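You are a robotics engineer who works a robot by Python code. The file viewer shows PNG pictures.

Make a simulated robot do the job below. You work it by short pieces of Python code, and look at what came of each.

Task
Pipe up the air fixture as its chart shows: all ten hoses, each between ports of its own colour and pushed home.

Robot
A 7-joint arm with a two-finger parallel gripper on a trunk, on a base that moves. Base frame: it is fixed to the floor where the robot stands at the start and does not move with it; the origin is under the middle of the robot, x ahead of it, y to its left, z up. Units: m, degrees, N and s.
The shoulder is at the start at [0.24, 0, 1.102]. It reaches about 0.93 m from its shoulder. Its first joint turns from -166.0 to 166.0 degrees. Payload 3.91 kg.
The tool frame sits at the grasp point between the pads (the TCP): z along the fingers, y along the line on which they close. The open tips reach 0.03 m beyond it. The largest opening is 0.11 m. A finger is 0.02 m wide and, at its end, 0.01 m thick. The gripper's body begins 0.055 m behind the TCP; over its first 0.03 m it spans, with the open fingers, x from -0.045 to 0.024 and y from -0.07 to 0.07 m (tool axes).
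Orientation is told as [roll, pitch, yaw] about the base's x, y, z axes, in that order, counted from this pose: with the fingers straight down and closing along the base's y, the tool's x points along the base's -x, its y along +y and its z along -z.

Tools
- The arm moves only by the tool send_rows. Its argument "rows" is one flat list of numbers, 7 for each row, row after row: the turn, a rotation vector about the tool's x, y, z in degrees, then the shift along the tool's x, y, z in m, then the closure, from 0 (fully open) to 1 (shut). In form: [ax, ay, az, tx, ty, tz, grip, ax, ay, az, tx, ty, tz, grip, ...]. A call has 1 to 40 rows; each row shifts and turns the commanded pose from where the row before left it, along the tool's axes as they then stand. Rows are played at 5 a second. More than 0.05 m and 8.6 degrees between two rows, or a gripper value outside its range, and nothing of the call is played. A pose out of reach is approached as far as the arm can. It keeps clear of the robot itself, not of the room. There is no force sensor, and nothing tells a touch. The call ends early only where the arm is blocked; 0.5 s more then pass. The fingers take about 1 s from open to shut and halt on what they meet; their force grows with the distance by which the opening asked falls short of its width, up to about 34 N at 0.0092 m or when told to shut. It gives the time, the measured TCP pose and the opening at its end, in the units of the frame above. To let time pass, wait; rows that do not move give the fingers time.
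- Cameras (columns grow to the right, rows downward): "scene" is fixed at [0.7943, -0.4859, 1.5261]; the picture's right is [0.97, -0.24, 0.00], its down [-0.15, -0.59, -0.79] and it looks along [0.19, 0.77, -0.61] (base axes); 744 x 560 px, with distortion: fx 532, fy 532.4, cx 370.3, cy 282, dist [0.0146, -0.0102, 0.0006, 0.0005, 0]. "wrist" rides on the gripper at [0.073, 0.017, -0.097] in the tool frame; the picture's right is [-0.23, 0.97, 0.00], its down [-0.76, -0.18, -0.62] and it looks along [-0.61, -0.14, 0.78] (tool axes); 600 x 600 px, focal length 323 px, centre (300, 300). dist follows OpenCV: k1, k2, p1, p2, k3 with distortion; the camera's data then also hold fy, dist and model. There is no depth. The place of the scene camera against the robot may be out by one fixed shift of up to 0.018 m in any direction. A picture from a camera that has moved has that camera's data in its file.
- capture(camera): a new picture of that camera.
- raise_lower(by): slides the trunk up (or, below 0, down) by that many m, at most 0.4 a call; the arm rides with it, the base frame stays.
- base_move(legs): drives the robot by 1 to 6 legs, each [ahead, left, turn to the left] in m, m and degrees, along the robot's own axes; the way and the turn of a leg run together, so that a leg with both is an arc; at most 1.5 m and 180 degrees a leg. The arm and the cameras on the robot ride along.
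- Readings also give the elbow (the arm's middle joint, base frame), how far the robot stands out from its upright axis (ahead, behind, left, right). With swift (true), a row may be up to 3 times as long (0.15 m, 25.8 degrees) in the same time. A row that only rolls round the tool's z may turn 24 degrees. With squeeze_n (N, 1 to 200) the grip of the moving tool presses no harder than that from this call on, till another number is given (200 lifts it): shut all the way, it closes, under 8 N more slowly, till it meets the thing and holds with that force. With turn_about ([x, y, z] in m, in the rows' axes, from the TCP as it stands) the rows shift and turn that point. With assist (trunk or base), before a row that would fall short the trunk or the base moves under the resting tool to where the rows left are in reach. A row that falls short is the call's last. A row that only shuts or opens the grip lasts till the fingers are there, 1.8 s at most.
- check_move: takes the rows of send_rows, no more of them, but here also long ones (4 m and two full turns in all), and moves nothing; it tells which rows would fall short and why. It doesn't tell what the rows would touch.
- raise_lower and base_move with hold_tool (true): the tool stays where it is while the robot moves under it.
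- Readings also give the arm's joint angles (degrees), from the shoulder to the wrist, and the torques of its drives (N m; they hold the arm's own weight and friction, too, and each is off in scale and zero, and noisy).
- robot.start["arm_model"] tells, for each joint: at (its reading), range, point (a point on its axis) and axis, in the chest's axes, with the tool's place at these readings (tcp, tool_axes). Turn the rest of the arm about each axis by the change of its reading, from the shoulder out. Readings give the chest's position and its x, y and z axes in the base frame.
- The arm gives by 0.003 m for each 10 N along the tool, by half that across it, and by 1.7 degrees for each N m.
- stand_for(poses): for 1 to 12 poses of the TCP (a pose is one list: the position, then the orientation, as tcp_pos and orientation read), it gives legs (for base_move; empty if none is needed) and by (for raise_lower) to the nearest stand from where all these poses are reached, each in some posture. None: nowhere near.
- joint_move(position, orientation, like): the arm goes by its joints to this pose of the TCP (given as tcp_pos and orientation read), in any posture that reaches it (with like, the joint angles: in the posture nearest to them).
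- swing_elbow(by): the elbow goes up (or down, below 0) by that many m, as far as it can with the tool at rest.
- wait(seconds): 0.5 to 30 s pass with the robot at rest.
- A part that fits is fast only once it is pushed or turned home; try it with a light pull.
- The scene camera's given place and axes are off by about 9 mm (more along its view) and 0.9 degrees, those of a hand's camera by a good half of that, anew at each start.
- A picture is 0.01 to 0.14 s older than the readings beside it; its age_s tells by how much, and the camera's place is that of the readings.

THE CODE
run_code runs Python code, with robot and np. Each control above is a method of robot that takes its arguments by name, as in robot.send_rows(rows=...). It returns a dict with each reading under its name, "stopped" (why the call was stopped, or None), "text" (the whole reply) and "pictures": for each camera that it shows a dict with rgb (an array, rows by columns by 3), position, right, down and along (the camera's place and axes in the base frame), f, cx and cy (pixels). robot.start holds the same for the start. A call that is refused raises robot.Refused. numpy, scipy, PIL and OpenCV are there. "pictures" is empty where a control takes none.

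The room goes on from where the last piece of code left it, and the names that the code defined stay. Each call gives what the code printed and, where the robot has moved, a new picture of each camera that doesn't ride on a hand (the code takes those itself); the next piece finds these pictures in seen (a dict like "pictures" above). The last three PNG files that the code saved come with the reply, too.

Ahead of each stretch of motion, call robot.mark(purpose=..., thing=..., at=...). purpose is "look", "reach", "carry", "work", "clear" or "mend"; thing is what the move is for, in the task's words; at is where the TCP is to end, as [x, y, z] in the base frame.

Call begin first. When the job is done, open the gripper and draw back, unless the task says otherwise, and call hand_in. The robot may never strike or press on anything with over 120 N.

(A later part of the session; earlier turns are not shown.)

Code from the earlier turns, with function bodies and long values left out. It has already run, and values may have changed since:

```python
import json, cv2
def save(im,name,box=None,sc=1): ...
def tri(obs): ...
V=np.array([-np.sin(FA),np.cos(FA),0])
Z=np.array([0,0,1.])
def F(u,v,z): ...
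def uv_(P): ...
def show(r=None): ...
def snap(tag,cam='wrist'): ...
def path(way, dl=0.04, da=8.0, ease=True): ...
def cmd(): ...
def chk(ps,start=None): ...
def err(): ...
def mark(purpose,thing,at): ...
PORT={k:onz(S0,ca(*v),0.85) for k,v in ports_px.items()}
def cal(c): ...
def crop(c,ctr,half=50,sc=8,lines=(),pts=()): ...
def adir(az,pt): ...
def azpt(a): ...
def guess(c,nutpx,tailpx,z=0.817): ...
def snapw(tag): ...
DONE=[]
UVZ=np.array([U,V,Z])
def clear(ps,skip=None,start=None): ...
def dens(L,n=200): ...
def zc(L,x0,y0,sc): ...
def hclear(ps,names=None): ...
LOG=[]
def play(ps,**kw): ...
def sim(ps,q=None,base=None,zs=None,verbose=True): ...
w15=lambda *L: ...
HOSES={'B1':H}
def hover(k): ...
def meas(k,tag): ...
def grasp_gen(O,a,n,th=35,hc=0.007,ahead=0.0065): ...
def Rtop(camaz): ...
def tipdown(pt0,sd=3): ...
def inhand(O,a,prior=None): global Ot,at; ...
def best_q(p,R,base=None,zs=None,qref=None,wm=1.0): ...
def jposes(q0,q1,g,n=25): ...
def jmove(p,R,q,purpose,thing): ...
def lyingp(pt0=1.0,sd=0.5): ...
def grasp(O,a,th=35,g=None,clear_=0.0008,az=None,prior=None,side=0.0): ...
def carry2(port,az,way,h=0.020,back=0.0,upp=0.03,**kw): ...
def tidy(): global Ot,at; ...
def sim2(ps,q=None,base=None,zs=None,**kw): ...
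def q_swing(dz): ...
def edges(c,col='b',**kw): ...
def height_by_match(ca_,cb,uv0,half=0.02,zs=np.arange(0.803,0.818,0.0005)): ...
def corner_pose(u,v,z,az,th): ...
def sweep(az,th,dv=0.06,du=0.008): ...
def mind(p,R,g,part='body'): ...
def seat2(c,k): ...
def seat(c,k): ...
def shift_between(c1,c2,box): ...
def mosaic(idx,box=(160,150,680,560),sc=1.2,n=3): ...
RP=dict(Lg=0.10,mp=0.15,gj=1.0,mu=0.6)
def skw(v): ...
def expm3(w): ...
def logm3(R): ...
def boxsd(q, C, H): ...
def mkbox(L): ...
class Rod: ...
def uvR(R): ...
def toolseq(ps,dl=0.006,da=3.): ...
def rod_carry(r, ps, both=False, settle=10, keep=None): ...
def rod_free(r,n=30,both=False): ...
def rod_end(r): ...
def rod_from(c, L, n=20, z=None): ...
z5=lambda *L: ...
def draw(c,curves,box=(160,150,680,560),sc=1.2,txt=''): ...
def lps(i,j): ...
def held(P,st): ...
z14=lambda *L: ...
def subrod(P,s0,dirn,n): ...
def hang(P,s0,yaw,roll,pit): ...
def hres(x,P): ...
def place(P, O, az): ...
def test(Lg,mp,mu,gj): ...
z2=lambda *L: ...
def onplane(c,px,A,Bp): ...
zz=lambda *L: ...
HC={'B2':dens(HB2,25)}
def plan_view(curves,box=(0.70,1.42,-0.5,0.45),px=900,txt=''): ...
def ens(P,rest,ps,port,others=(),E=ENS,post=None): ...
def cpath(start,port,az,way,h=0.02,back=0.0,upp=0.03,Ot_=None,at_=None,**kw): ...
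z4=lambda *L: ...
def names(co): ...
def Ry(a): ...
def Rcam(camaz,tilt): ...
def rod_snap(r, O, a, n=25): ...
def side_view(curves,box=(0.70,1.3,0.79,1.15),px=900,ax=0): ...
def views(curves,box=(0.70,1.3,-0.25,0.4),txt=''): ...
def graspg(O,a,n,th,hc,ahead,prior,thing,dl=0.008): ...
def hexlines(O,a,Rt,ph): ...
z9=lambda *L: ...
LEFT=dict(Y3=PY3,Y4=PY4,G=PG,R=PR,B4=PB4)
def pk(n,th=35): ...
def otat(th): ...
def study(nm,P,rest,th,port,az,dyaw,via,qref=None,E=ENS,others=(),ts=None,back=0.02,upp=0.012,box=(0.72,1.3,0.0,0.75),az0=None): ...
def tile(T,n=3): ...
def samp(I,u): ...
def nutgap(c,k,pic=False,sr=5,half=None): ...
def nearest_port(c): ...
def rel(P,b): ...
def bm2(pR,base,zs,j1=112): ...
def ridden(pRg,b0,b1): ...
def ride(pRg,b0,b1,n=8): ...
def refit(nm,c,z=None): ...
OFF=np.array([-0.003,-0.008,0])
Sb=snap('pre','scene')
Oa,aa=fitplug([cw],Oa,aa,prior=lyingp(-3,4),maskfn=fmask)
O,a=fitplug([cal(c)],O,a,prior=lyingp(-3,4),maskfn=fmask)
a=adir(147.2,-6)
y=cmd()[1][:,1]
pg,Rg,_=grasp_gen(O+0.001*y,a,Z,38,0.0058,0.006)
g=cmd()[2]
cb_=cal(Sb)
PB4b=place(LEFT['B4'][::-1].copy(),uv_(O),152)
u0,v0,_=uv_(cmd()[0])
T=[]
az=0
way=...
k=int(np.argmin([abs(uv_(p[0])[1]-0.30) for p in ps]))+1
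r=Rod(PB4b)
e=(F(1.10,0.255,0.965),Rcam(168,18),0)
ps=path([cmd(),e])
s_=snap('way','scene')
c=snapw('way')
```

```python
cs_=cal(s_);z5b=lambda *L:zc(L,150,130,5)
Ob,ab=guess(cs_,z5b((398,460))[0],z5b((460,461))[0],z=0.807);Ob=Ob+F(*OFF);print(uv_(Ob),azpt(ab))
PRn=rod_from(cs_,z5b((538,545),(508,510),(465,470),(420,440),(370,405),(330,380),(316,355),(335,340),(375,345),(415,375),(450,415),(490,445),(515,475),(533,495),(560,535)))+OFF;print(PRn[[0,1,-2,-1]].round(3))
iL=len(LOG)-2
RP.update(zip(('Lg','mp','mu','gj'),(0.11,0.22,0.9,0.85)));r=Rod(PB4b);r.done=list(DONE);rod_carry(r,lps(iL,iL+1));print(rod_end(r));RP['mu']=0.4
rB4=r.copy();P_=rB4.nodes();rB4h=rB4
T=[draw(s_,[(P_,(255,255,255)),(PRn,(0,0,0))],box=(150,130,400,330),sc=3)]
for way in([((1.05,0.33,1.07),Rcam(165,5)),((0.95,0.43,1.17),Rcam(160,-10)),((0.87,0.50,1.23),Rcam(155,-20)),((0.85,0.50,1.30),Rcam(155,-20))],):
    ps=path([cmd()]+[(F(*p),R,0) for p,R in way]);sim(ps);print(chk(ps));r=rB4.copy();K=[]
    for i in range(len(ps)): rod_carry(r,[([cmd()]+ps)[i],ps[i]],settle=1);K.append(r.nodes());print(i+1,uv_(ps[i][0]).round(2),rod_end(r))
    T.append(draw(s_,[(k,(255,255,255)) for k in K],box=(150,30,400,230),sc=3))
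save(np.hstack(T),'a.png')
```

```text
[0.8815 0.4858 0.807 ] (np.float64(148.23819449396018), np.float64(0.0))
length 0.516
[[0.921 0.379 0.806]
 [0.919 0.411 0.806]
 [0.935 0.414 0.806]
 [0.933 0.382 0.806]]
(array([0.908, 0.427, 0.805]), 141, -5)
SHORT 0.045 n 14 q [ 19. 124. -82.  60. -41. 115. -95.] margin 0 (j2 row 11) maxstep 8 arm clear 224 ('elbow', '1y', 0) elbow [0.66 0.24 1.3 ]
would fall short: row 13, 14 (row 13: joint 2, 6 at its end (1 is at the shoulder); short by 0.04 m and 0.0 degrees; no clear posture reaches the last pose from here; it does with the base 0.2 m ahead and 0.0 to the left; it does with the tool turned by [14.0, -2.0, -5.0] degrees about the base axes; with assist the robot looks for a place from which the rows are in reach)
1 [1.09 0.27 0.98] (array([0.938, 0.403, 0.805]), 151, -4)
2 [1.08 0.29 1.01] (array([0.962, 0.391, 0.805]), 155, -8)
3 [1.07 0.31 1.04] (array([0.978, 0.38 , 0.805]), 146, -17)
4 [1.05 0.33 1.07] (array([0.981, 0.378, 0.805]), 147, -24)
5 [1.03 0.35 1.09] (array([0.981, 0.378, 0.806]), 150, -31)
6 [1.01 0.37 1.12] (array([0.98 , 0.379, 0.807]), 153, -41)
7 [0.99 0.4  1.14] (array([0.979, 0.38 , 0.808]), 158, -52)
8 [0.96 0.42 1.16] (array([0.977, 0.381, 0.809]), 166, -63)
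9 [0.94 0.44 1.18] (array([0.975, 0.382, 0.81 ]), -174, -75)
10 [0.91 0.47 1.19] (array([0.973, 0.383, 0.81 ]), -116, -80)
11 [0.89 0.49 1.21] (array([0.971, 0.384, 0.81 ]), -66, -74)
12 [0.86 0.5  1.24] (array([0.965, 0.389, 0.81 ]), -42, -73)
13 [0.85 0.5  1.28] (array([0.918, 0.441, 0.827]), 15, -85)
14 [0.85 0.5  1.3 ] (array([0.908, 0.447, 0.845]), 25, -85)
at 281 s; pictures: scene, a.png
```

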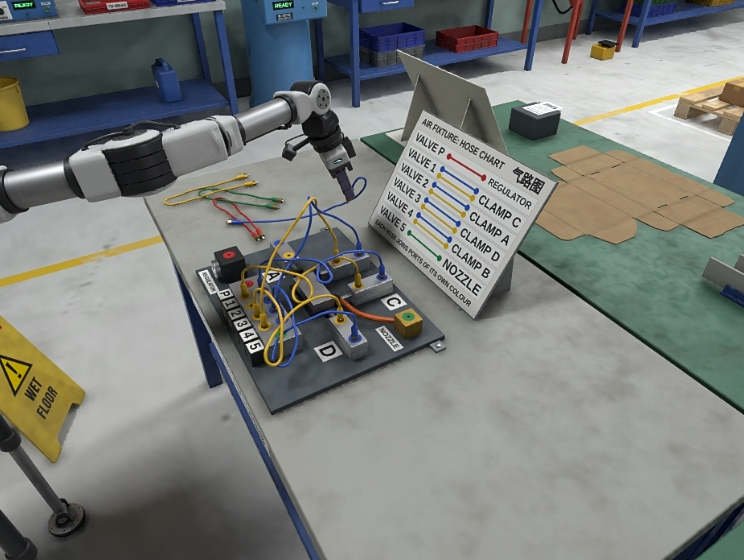

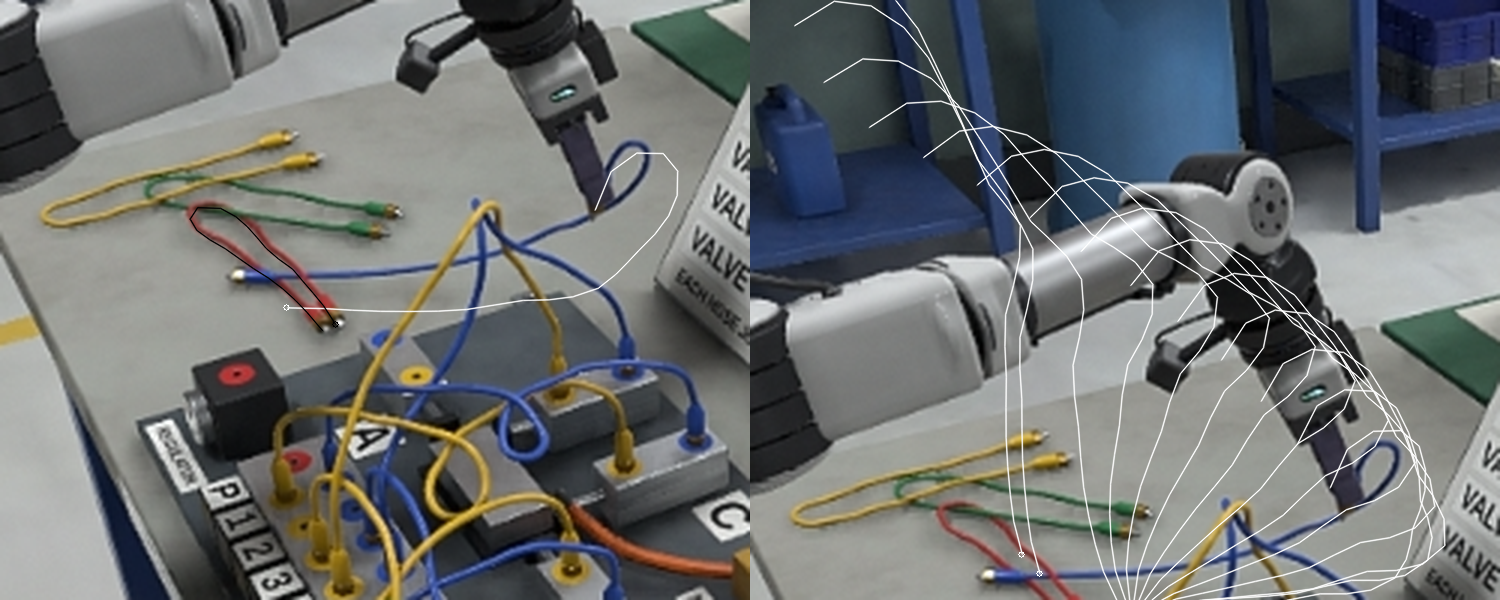

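```python
RP['mu']=1.2;rB4=rod_snap(rB4h,Ob,ab);rod_free(rB4,0);p_,R_=uv_(cmd()[0]),uvR(cmd()[1]);T=[]
for way in([((1.04,0.31,1.045),Rcam(165,20)),((0.94,0.41,1.13),Rcam(160,22)),((0.84,0.50,1.17),Rcam(155,24)),((0.78,0.54,1.19),Rcam(155,24)),((0.78,0.52,1.26),Rcam(155,24))],):
    ps=path([cmd()]+[(F(*p),R,0) for p,R in way]);sim(ps);print(chk(ps));r=rB4.copy();K=[]
    for i in range(len(ps)): rod_carry(r,[([cmd()]+ps)[i],ps[i]],settle=1);K.append(r.nodes());print(i+1,uv_(ps[i][0]).round(2),rod_end(r))
    T.append(draw(s_,[(k,(255,255,255)) for k in K],box=(120,20,400,280),sc=3.5))
RP['mu']=0.27;save(np.hstack(T),'a.png')
```

```text
SHORT 0.006 n 16 q [ 22. 124. -66.  92. -78. 115. -78.] margin 0 (j2 row 13) maxstep 6 arm clear 225 ('elbow', '1y', 0) elbow [0.66 0.22 1.31]
would fall short: row 16 (row 16: joint 2, 6 at its end (1 is at the shoulder); short by 0.005 m and 0.0 degrees; another posture of the arm reaches the last pose; with assist the robot looks for a place from which the rows are in reach)
1 [1.09 0.26 0.98] (array([0.919, 0.448, 0.805]), 149, -5)
2 [1.07 0.28 1.01] (array([0.929, 0.441, 0.805]), 142, -10)
3 [1.05 0.3  1.03] (array([0.935, 0.436, 0.805]), 138, -16)
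4 [1.03 0.32 1.06] (array([0.938, 0.433, 0.805]), 136, -22)
5 [1.01 0.34 1.08] (array([0.939, 0.431, 0.806]), 135, -28)
6 [0.98 0.37 1.1 ] (array([0.939, 0.431, 0.807]), 134, -36)
7 [0.96 0.39 1.12] (array([0.939, 0.431, 0.808]), 133, -45)
8 [0.94 0.41 1.13] (array([0.938, 0.432, 0.809]), 131, -55)
9 [0.91 0.44 1.14] (array([0.937, 0.433, 0.81 ]), 127, -65)
10 [0.88 0.46 1.15] (array([0.935, 0.433, 0.81 ]), 117, -76)
11 [0.86 0.49 1.16] (array([0.934, 0.435, 0.811]), 62, -84)
12 [0.83 0.51 1.17] (array([0.932, 0.436, 0.81 ]), -8, -78)
13 [0.8  0.53 1.18] (array([0.931, 0.437, 0.81 ]), -20, -68)
14 [0.78 0.54 1.21] (array([0.91 , 0.444, 0.811]), -20, -74)
15 [0.78 0.53 1.24] (array([0.855, 0.462, 0.833]), -4, -85)
16 [0.78 0.52 1.26] (array([0.849, 0.458, 0.85 ]), 4, -85)
at 281 s; pictures: scene, a.png
```

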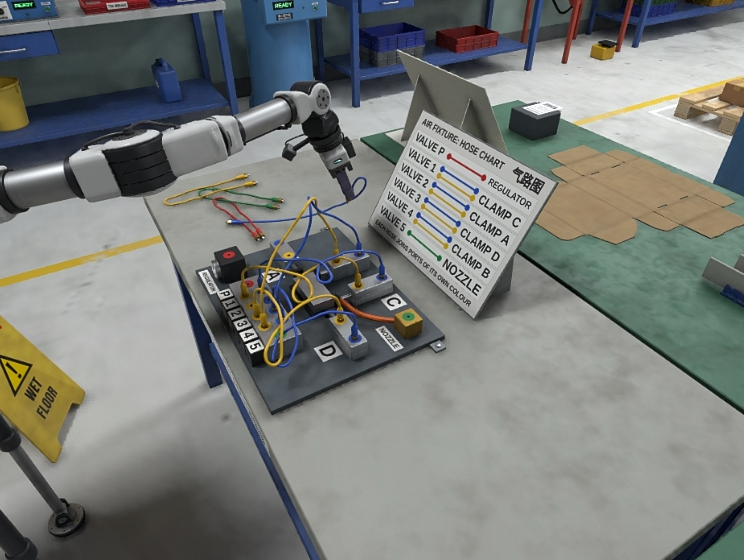

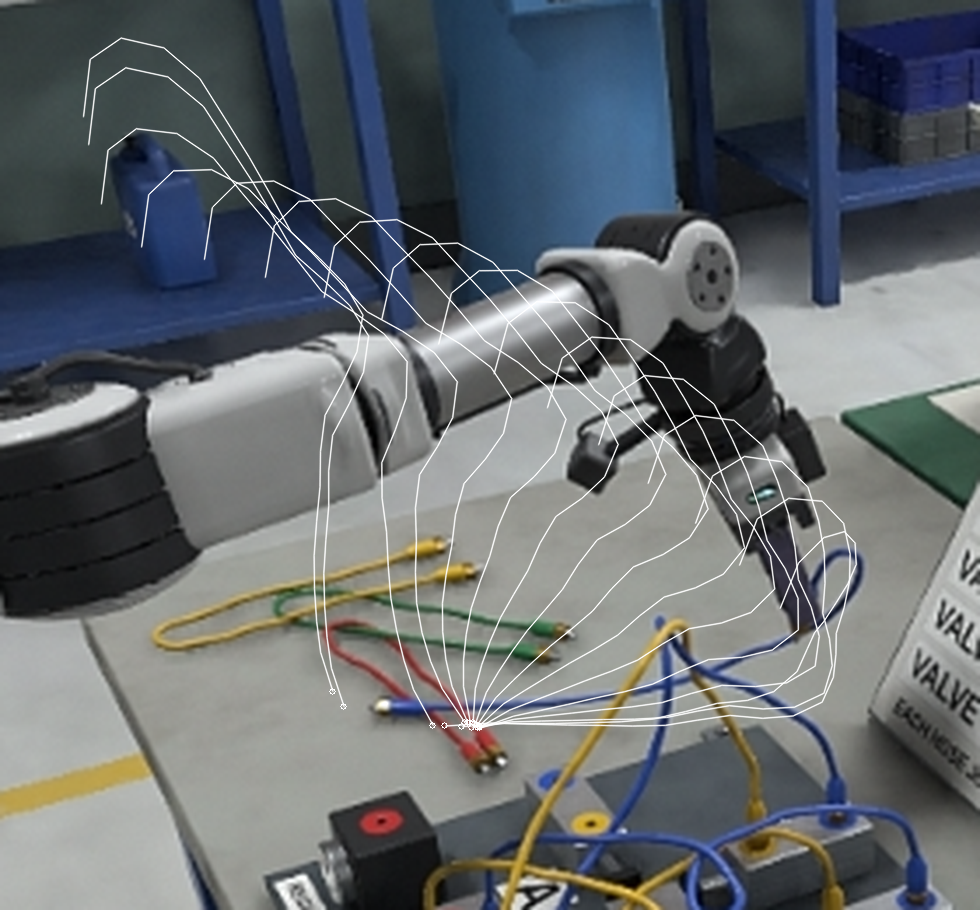

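```python
ps=path([cmd()]+[(F(*p),R,0) for p,R in[((1.02,0.33,1.05),Rcam(165,20)),((0.91,0.44,1.14),Rcam(160,22)),((0.80,0.535,1.185),Rcam(155,24))]]);sim(ps);assert chk(ps).startswith('every')
mark('mend','blue hose caught in the red hose',ps[-1][0]);play(ps);show();s_=snap('way','scene');c=snapw('way');save(c['rgb'],'b.png',None,1.5);save(s_['rgb'],'a.png',(130,110,330,270),7)
```

```text
n 13 q [ 22. 124. -76.  97. -78. 104. -75.] margin 0 (j2 row 8) maxstep 7 arm clear 225 ('elbow', '1y', 0) elbow [0.66 0.22 1.31]
t 284.2 uvz [0.8013 0.5354 1.1845] ori [0.0, -23.8, -8.8] gap 0.0126 q [21.9, 122.0, -75.0, 96.4, -79.4, 106.3, -75.6] elbow [0.6642 0.2215 1.2947] base [0.0489, 0.3011, 19.0] chest z 1.0971 stopped None
at 284 s; pictures: scene, b.png, a.png
```

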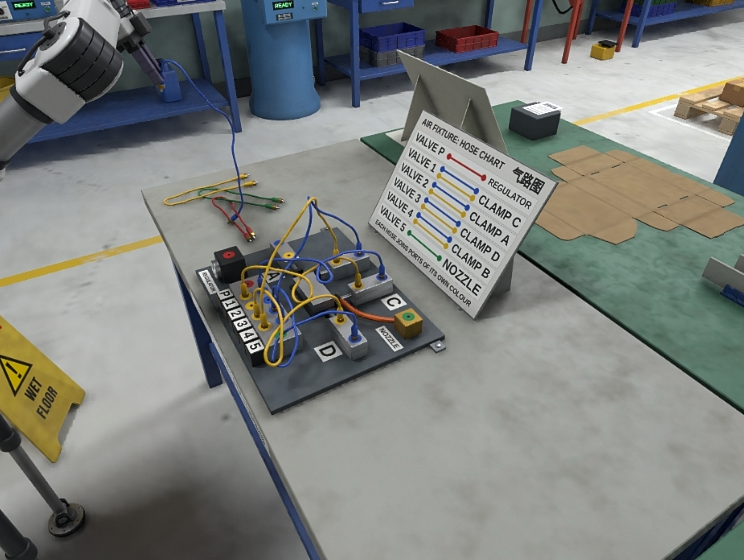

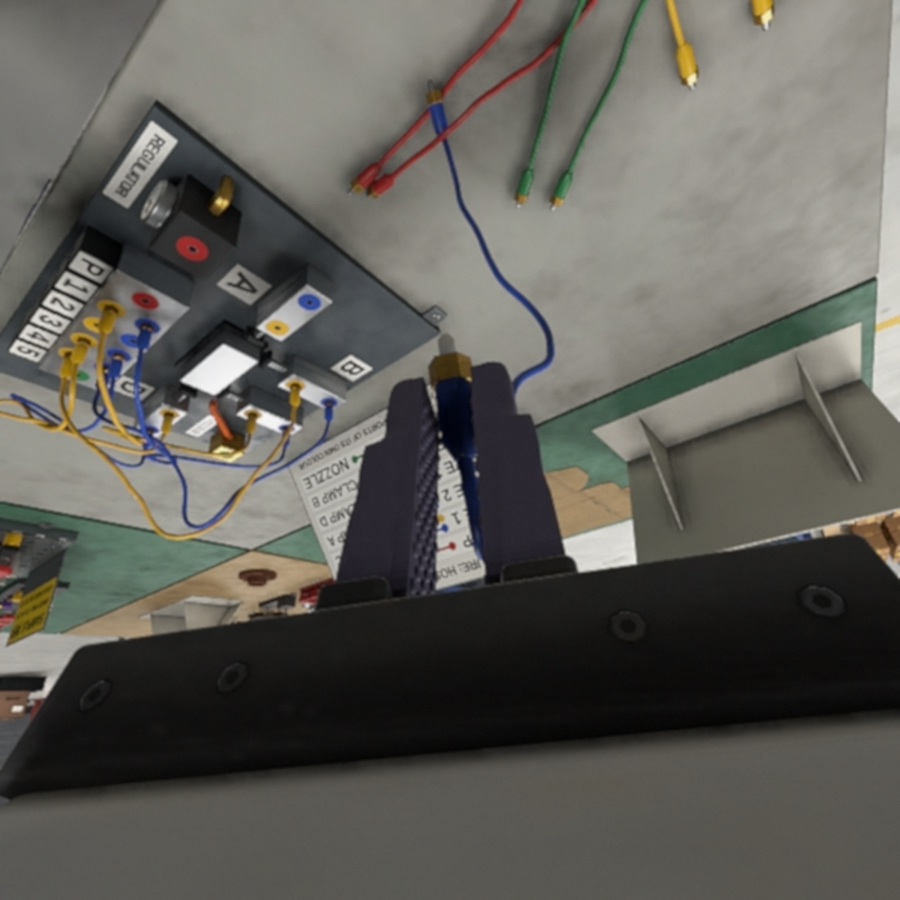

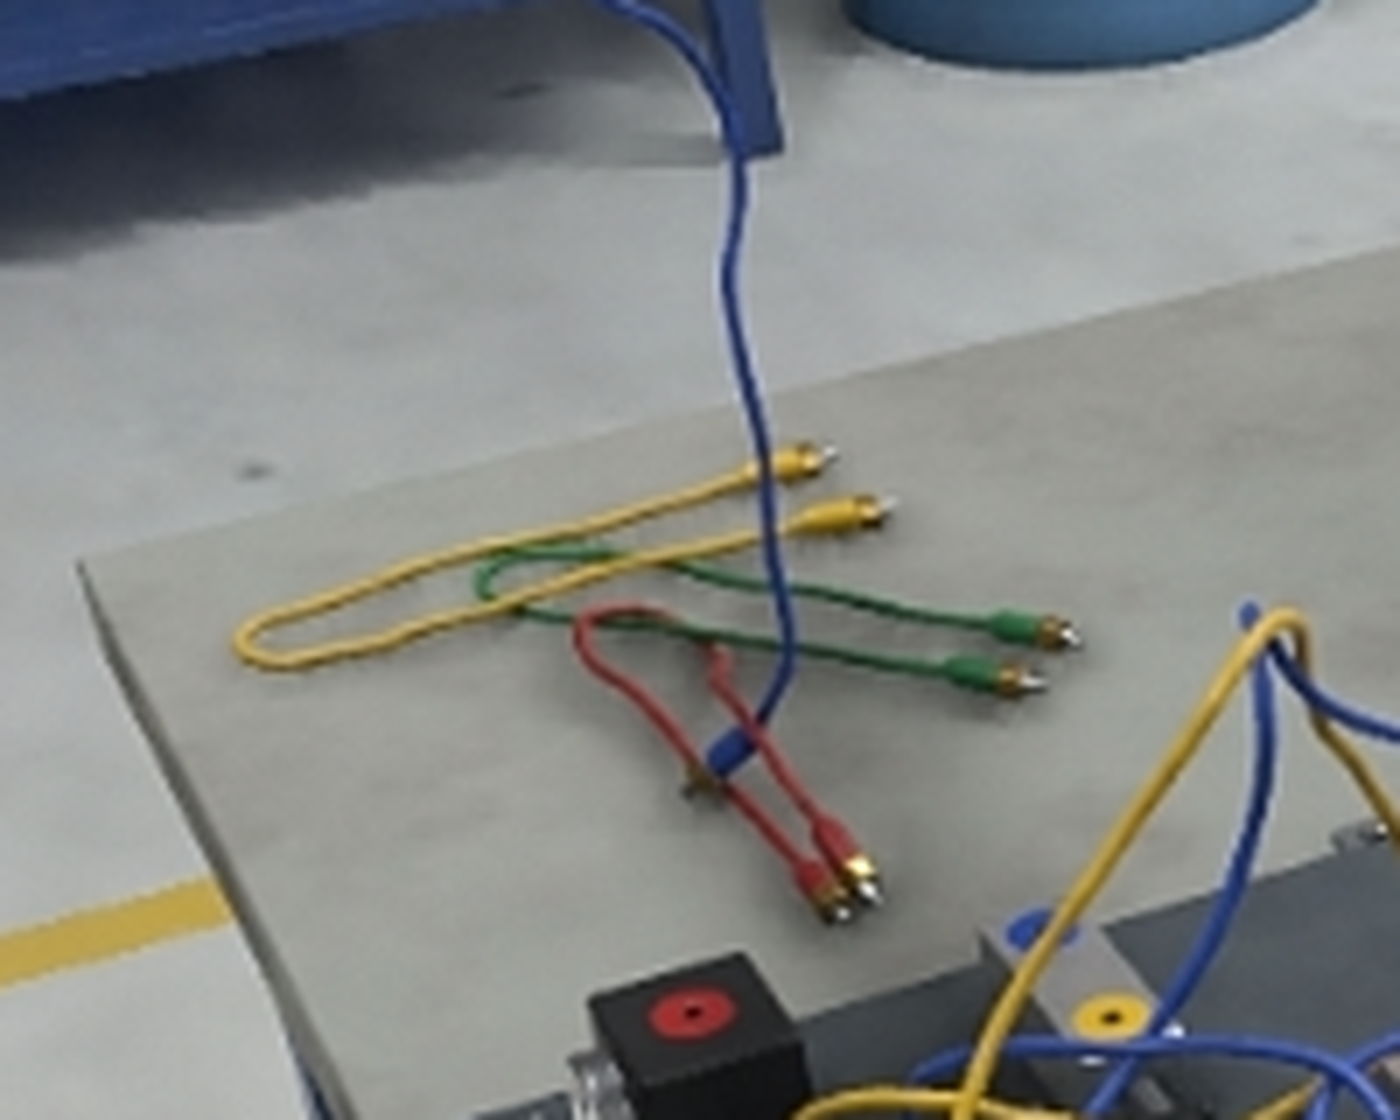

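```python
for p,tl in[((0.68,0.61,1.21),24),((0.68,0.61,1.21),10),((0.70,0.63,1.22),10),((0.70,0.63,1.22),0),((0.72,0.66,1.22),10)]:
    ps=path([cmd(),(F(*p),Rcam(150,tl),0)]);sim(ps);print(p,tl,chk(ps)[:110])
```

```text
SHORT 0.012 n 5 q [  6. 124. -72.  99. -72. 115. -52.] margin 0 (j2 row 3) maxstep 6 arm clear 352 ('upper', 'box3', 0) elbow [0.67 0.3  1.31]
(0.68, 0.61, 1.21) 24 would fall short: row 5 (row 5: joint 2, 6 at its end (1 is at the shoulder); short by 0.016 m and 1.0 degrees
n 5 q [ 10. 124. -71.  94. -62. 109. -55.] margin 0 (j2 row 4) maxstep 5 arm clear 350 ('upper', 'box3', 0) elbow [0.66 0.28 1.31]
(0.68, 0.61, 1.21) 10 every row is in reach
n 5 q [  6. 124. -73.  87. -64. 111. -59.] margin 0 (j2 row 4) maxstep 4 arm clear 350 ('upper', 'box3', 0) elbow [0.67 0.3  1.31]
(0.7, 0.63, 1.22) 10 every row is in reach
n 5 q [  8. 121. -71.  85. -59. 109. -59.] margin 1 (j2 row 0) maxstep 5 arm clear 344 ('upper', 'box3', 4) elbow [0.68 0.29 1.29]
(0.7, 0.63, 1.22) 0 every row is in reach
n 5 q [ -0. 124. -78.  79. -67. 111. -62.] margin 0 (j2 row 4) maxstep 6 arm clear 350 ('upper', 'box3', 0) elbow [0.66 0.34 1.3 ]
(0.72, 0.66, 1.22) 10 every row is in reach
at 285 s; pictures: scene
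```

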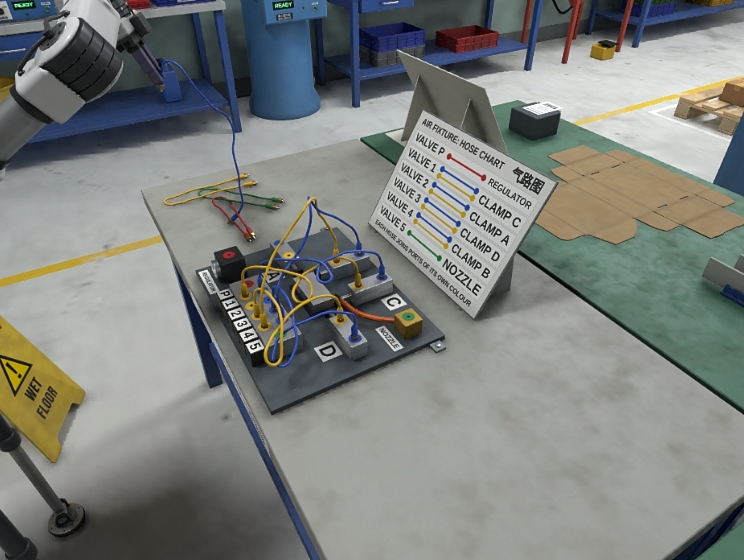

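```python
ps=path([cmd(),(F(0.68,0.555,1.215),Rcam(160,8),0)],dl=0.03);sim(ps);t_=chk(ps);print(t_);assert t_.startswith('every')
mark('mend','blue hose caught in the red hose',ps[-1][0]);play(ps);show();s_=snap('way','scene');c=snapw('way');save(c['rgb'],'b.png',None,1.5);save(s_['rgb'],'a.png',(130,110,330,270),7)
```

```text
n 6 q [ 21. 122. -63. 102. -60. 109. -66.] margin 1 (j2 row 0) maxstep 4 arm clear 350 ('upper', 'box3', 0) elbow [0.66 0.22 1.3 ]
every row is in reach
t 286.4 uvz [0.6817 0.5564 1.2148] ori [0.1, -7.8, -3.9] gap 0.0126 q [21.4, 121.5, -63.3, 101.0, -59.9, 109.1, -66.3] elbow [0.6612 0.2252 1.3001] base [0.0489, 0.3011, 19.0] chest z 1.0971 stopped None
at 287 s; pictures: scene, b.png, a.png
```

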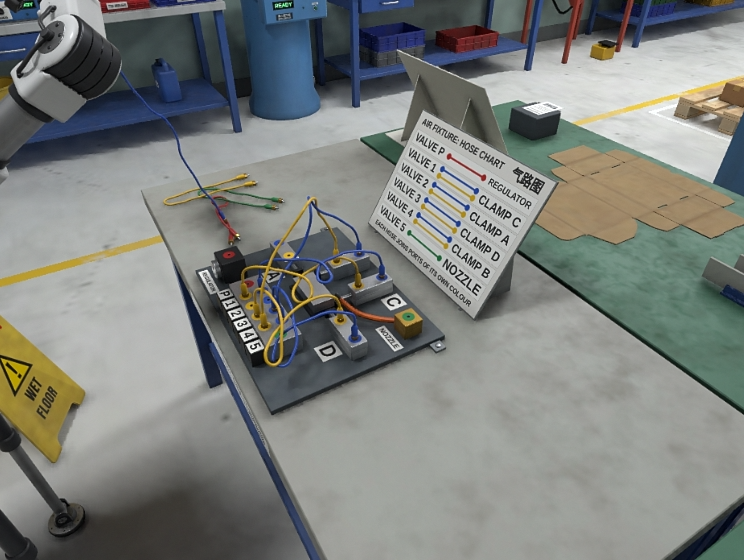

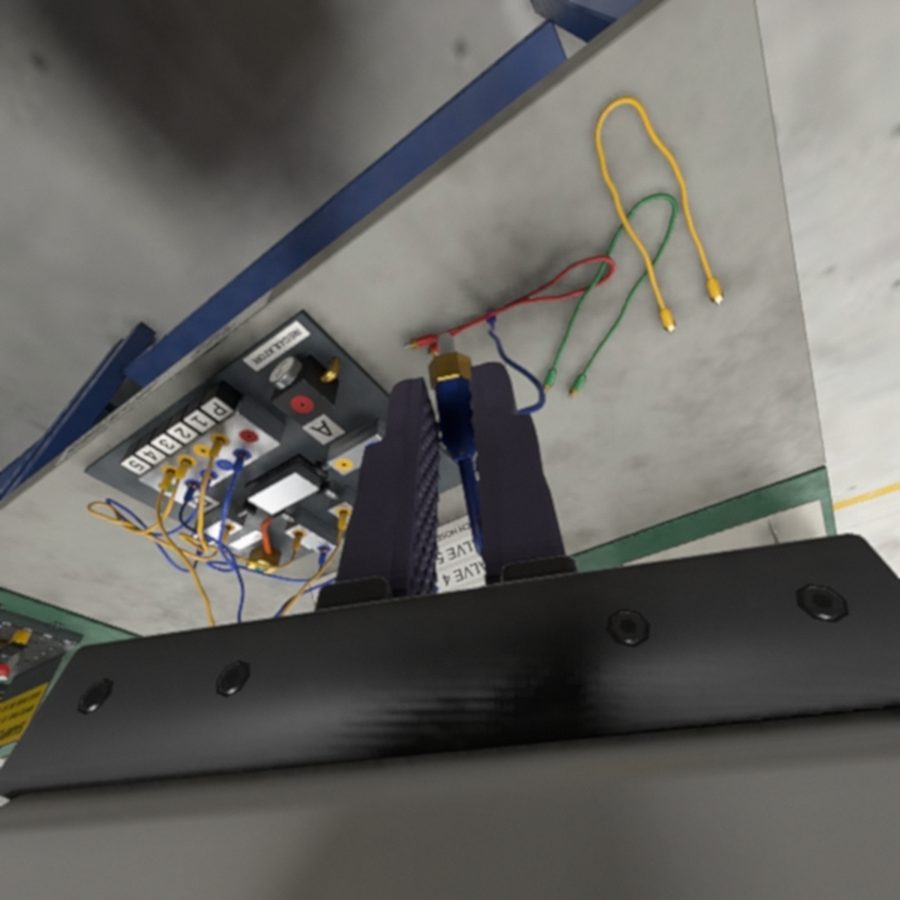

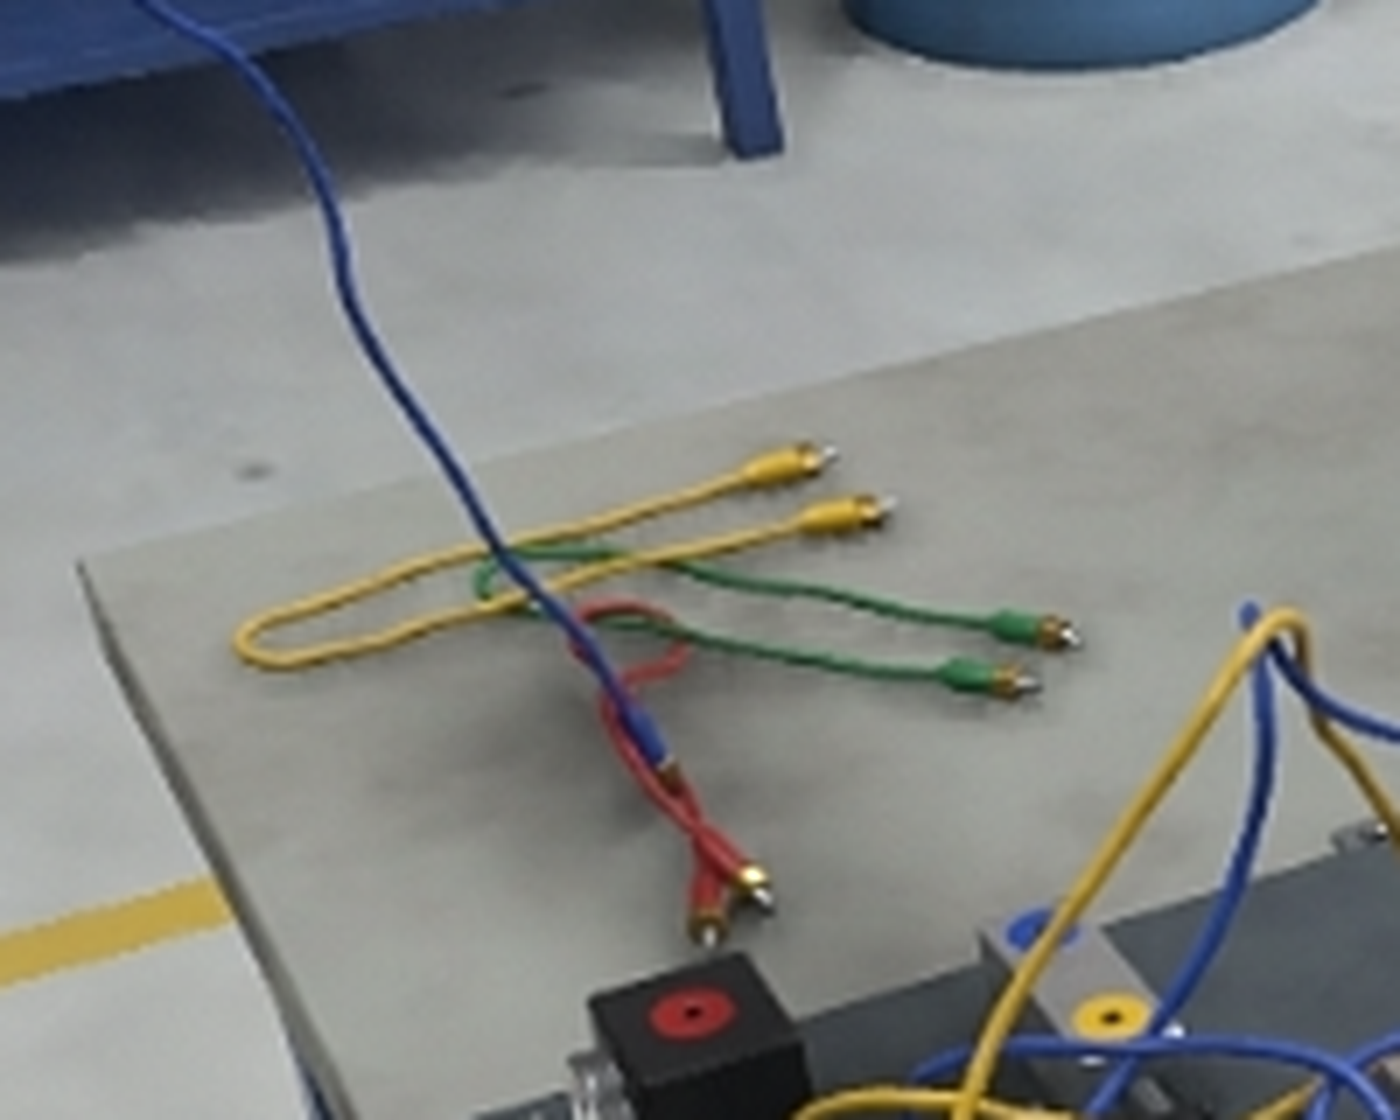

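```python
s2=snap('way','scene');c2=snapw('way')
def avg(cs): d=dict(cs[0]);d['rgb']=np.uint8(np.mean([x['rgb'] for x in cs],0)+.5);return d
sA=avg([s_,s2]+[snap('way','scene') for _ in range(2)]);cA=avg([c,c2])
save(np.hstack([crop(cA,(330,210),50,8),crop(sA,(225,220),33,12)[:792][:,:792] if False else cv2.resize(crop(sA,(225,220),33,12),(800,800))]),'a.png')
print(uv_(tri([(cal(s_),zc([(640,715)],130,110,7)[0]),(cal(c),w15((492,320))[0])])[0]))
```

```text
[0.8736 0.4997 0.8349]
at 287 s; pictures: a.png
```

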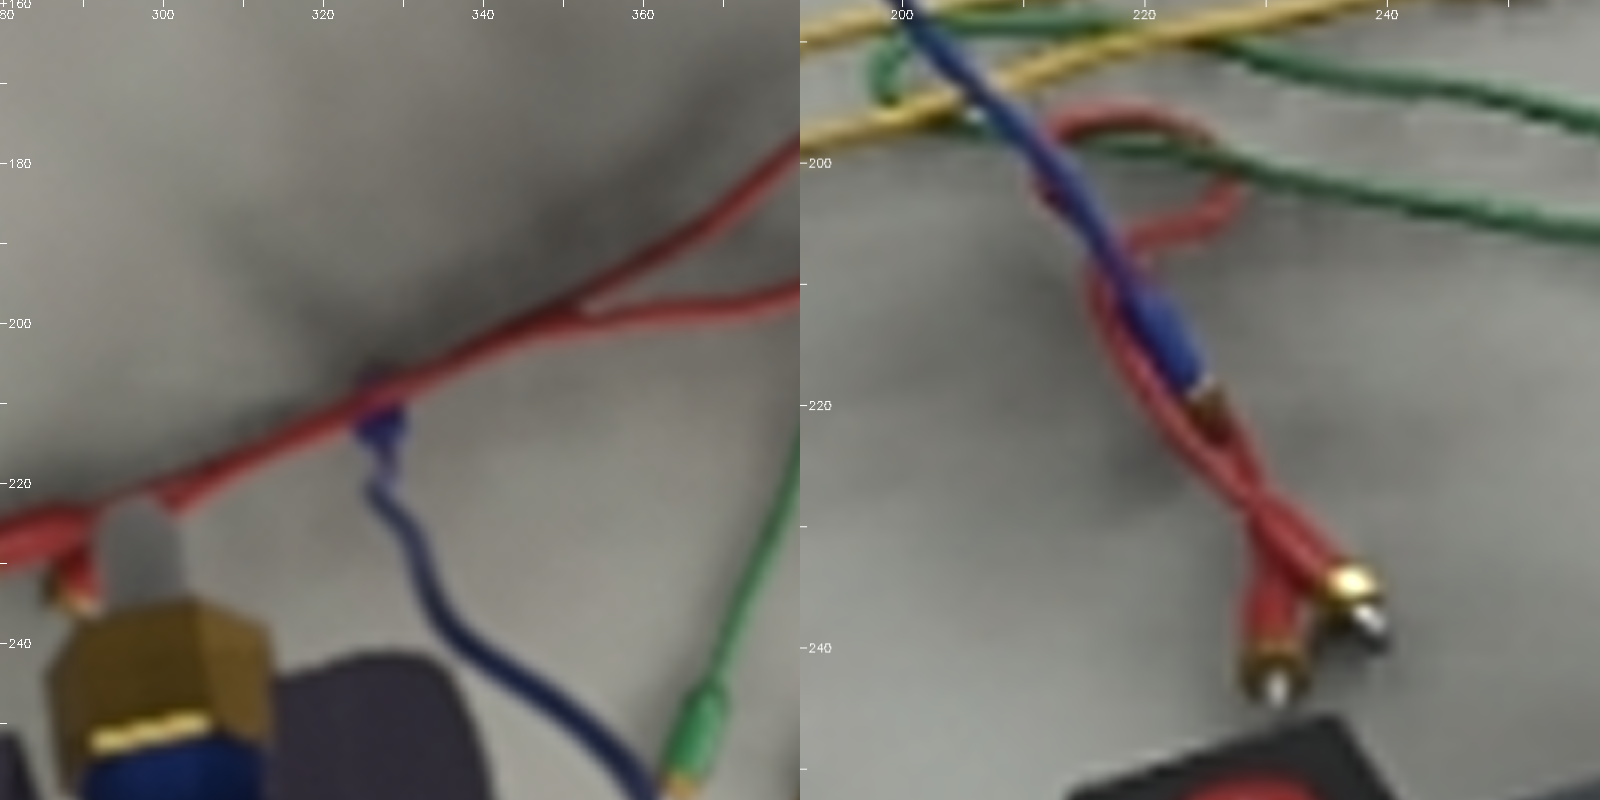

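```python
RP['mu']=1.0;r=rB4.copy();iL=len(LOG)-2;rod_carry(r,lps(iL,iL+1));print(rod_end(r));rB5=r.copy();T=[]
for tgt,tl in[((0.60,0.555,1.09),0),((0.58,0.555,1.04),-10),((0.62,0.62,1.04),-20)]:
    ps=path([cmd(),(F(*tgt),Rcam(165,tl),0)]);sim(ps);print(chk(ps)[:100]);r=rB5.copy();K=[r.nodes()]
    for i in range(len(ps)): rod_carry(r,[([cmd()]+ps)[i],ps[i]],settle=1);K.append(r.nodes());print('  ',i+1,uv_(ps[i][0]).round(2),rod_end(r))
    T.append(side_view([(k,(0,0,255)) for k in K],box=(0.5,1.1,0.79,1.3)))
RP['mu']=0.27;save(np.hstack(T),'a.png')
```

```text
(array([0.847, 0.465, 0.81 ]), -11, -66)
n 5 q [ 22. 112. -68. 123. -59.  95. -55.] margin 3 (j2 row 0) maxstep 6 arm clear 310 ('upper', 'box3', 4) elbow [0.69 0.21 1.24]
every row is in reach
   1 [0.67 0.56 1.2 ] (array([0.846, 0.465, 0.81 ]), -11, -63)
   2 [0.65 0.56 1.17] (array([0.844, 0.465, 0.809]), -16, -55)
   3 [0.63 0.56 1.14] (array([0.843, 0.466, 0.808]), -22, -47)
   4 [0.61 0.56 1.11] (array([0.843, 0.467, 0.806]), -30, -35)
   5 [0.6  0.56 1.09] (array([0.843, 0.467, 0.806]), -33, -28)
n 7 q [ 23. 104. -72. 127. -60.  89. -54.] margin 3 (j2 row 0) maxstep 5 arm clear 269 ('upper', '1y', 6) elbow [0.71 0.2  1.2 ]
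every row is in reach
   1 [0.67 0.56 1.2 ] (array([0.845, 0.465, 0.81 ]), -11, -64)
   2 [0.66 0.56 1.17] (array([0.844, 0.465, 0.809]), -16, -56)
   3 [0.64 0.56 1.14] (array([0.843, 0.466, 0.808]), -22, -48)
   4 [0.62 0.56 1.11] (array([0.843, 0.467, 0.807]), -30, -38)
   5 [0.61 0.55 1.08] (array([0.843, 0.467, 0.805]), -36, -26)
   6 [0.59 0.55 1.05] (array([0.843, 0.467, 0.805]), -35, -14)
   7 [0.58 0.55 1.04] (array([0.843, 0.467, 0.805]), -32, -7)
n 6 q [ 14. 100. -76. 111. -58.  90. -62.] margin 4 (j2 row 0) maxstep 5 arm clear 237 ('upper', 'box3', 5) elbow [0.72 0.25 1.17]
every row is in reach
   1 [0.67 0.56 1.2 ] (array([0.845, 0.465, 0.81 ]), -15, -63)
   2 [0.66 0.57 1.16] (array([0.844, 0.466, 0.809]), -27, -54)
   3 [0.65 0.59 1.13] (array([0.844, 0.468, 0.807]), -42, -42)
   4 [0.64 0.6  1.09] (array([0.844, 0.469, 0.805]), -52, -27)
   5 [0.63 0.61 1.06] (array([0.844, 0.469, 0.805]), -52, -13)
   6 [0.62 0.62 1.04] (array([0.844, 0.469, 0.805]), -50, -5)
at 287 s; pictures: scene, a.png
```

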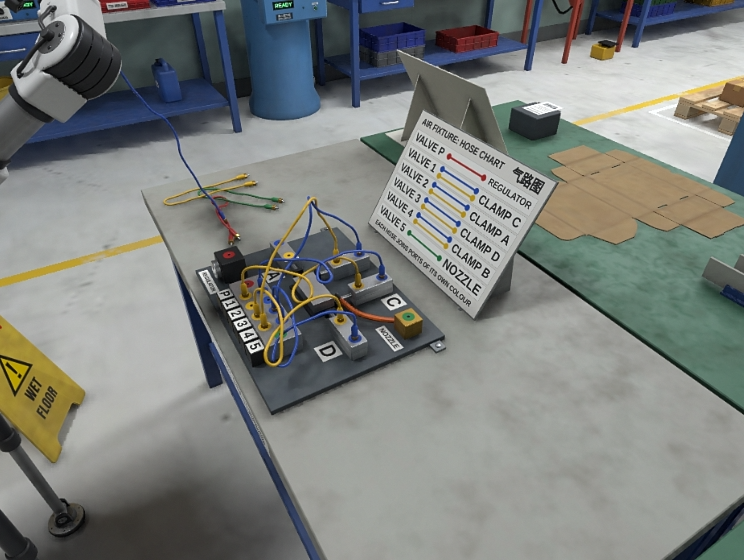

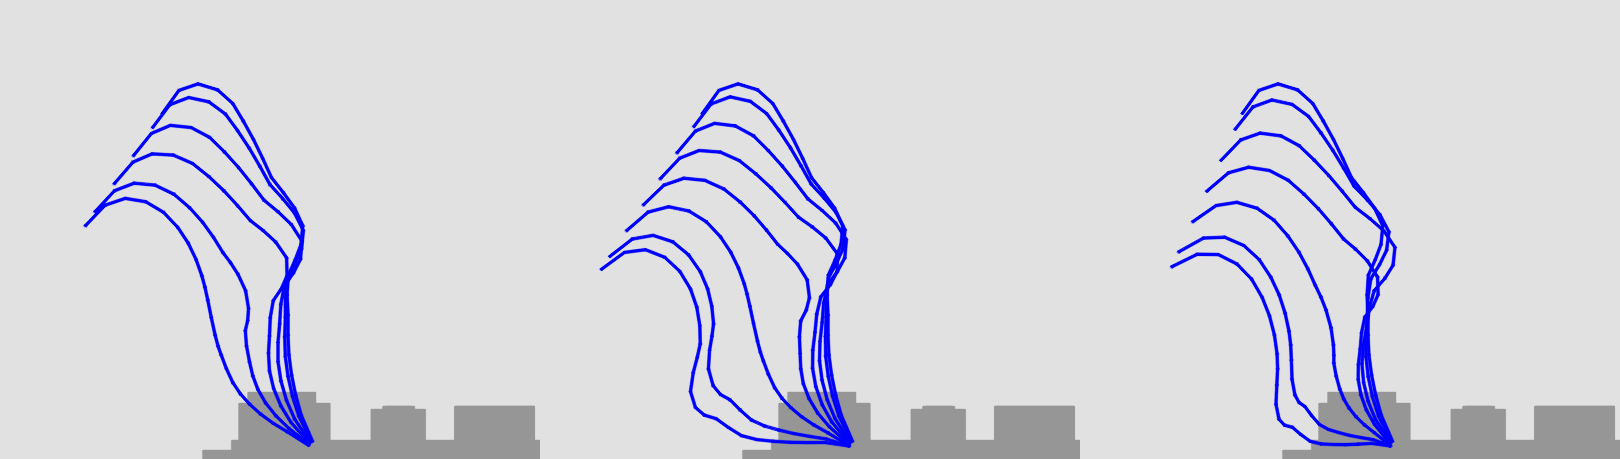

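```python
ps=path([cmd(),(F(0.60,0.555,1.09),Rcam(165,0),0)],dl=0.035);assert chk(ps).startswith('every')
mark('mend','blue hose caught in the red hose',ps[-1][0]);play(ps);show();s_=snap('way','scene');c=snapw('way');save(c['rgb'],'b.png',None,2);save(s_['rgb'],'a.png',(130,130,300,270),8)
```

```text
t 288.2 uvz [0.6011 0.557  1.0903] ori [-0.1, -0.2, 1.4] gap 0.0126 q [22.1, 111.5, -67.7, 122.8, -59.8, 95.8, -55.6] elbow [0.6924 0.2116 1.2419] base [0.0489, 0.3011, 19.0] chest z 1.0971 stopped None
at 288 s; pictures: scene, b.png, a.png
```

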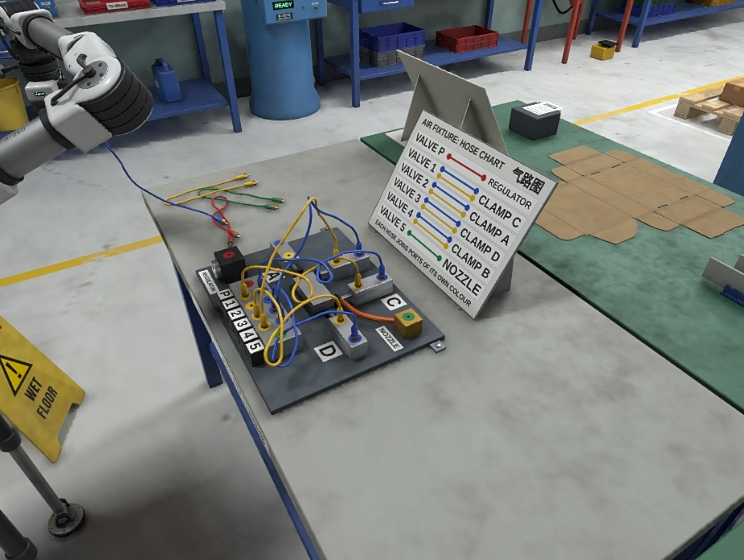

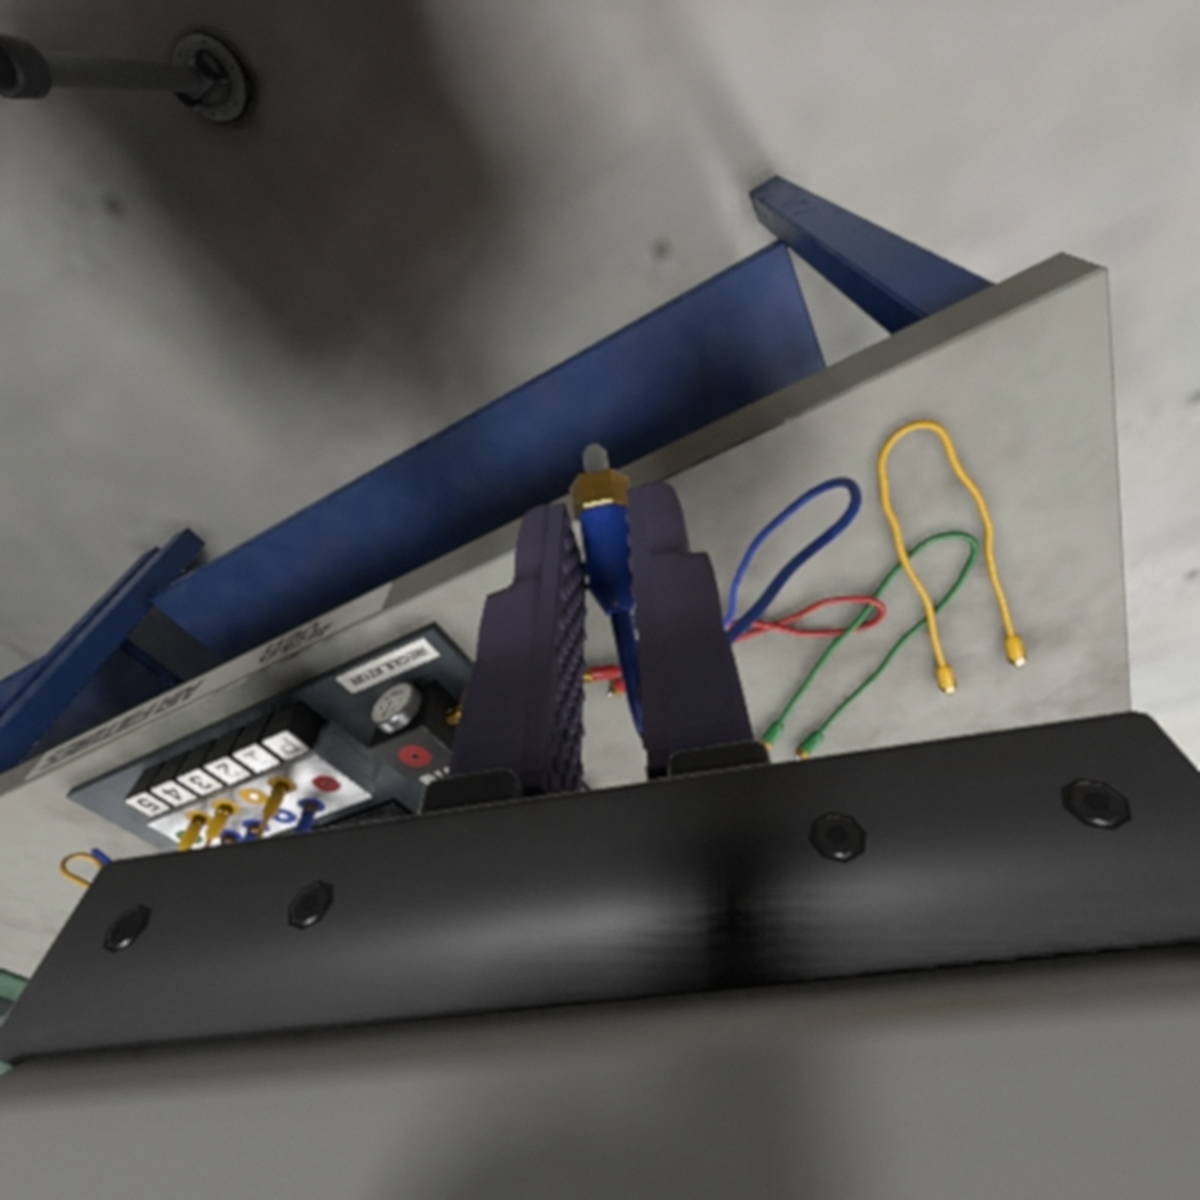

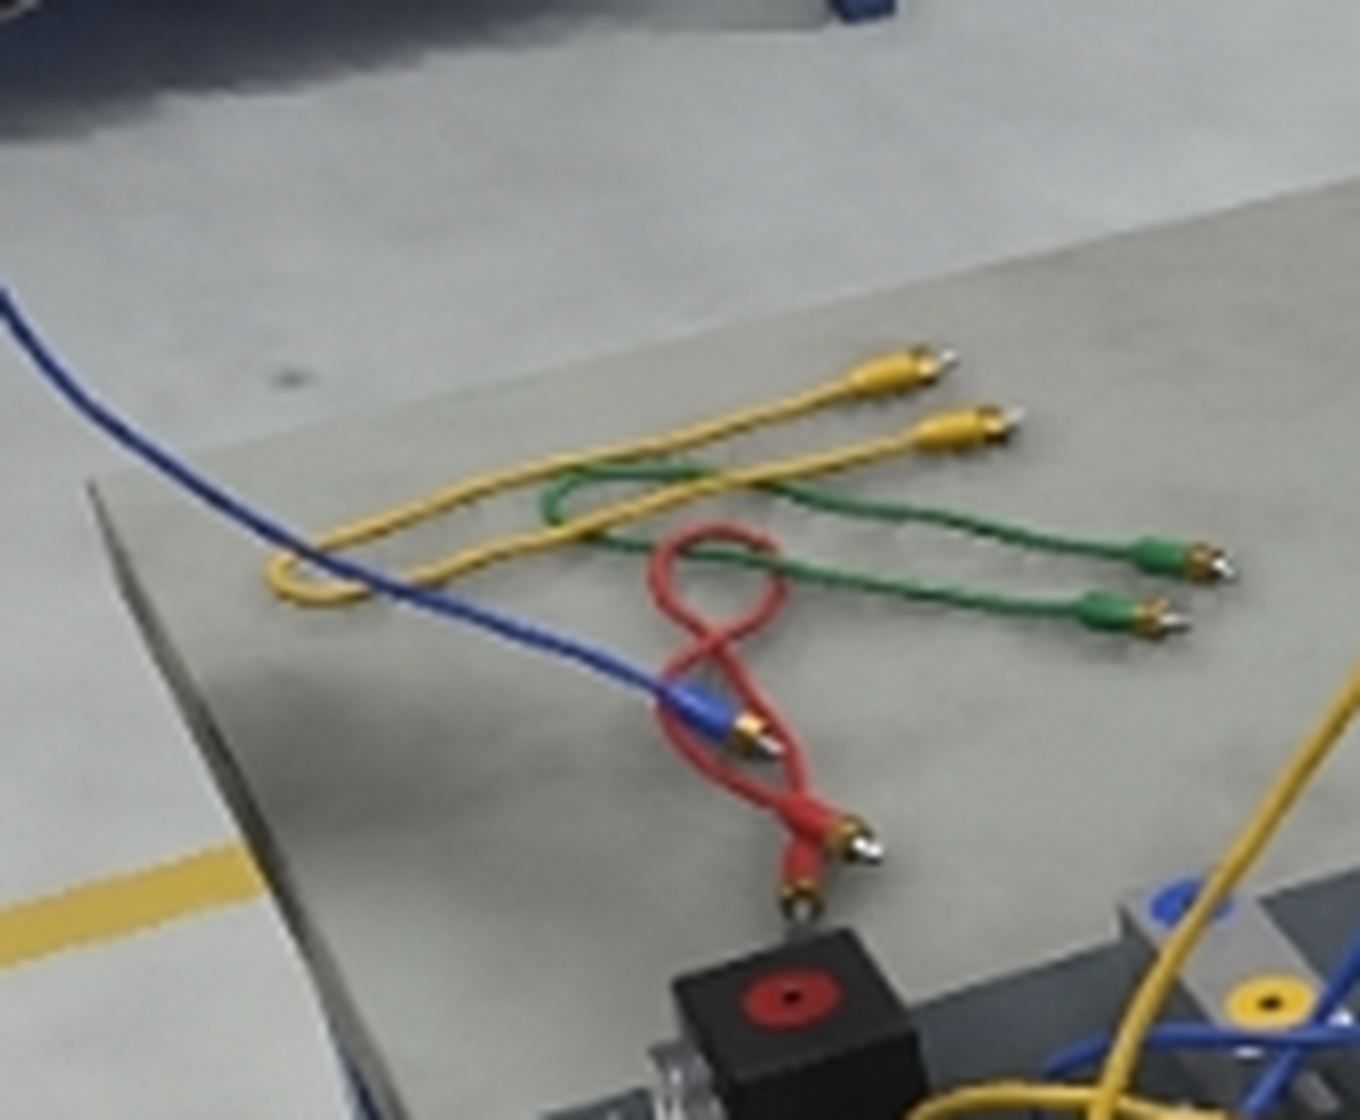

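```python
ps=path([cmd(),(F(0.70,0.54,1.125),Rcam(165,6),0),(F(0.82,0.50,1.19),Rcam(165,14),0),(F(0.86,0.47,1.255),Rcam(165,18),0)]);sim(ps);t_=chk(ps);print(t_);assert t_.startswith('every')
mark('mend','blue hose caught in the red hose',ps[-1][0]);play(ps);show();s_=snap('way','scene');c=snapw('way');save(c['rgb'],'b.png',None,2);save(s_['rgb'],'a.png',(150,120,330,270),8)
```

```text
n 10 q [  27.  121.  -68.   82.  -79.  110. -102.] margin 3 (j2 row 9) maxstep 5 arm clear 309 ('upper', 'box3', 0) elbow [0.66 0.19 1.29]
every row is in reach
t 291.4 uvz [0.8604 0.4695 1.2559] ori [-0.1, -17.8, 1.3] gap 0.0126 q [27.1, 120.7, -68.1, 81.0, -79.3, 110.4, -102.8] elbow [0.6594 0.1977 1.2928] base [0.0489, 0.3011, 19.0] chest z 1.0971 stopped None
at 292 s; pictures: scene, b.png, a.png
```

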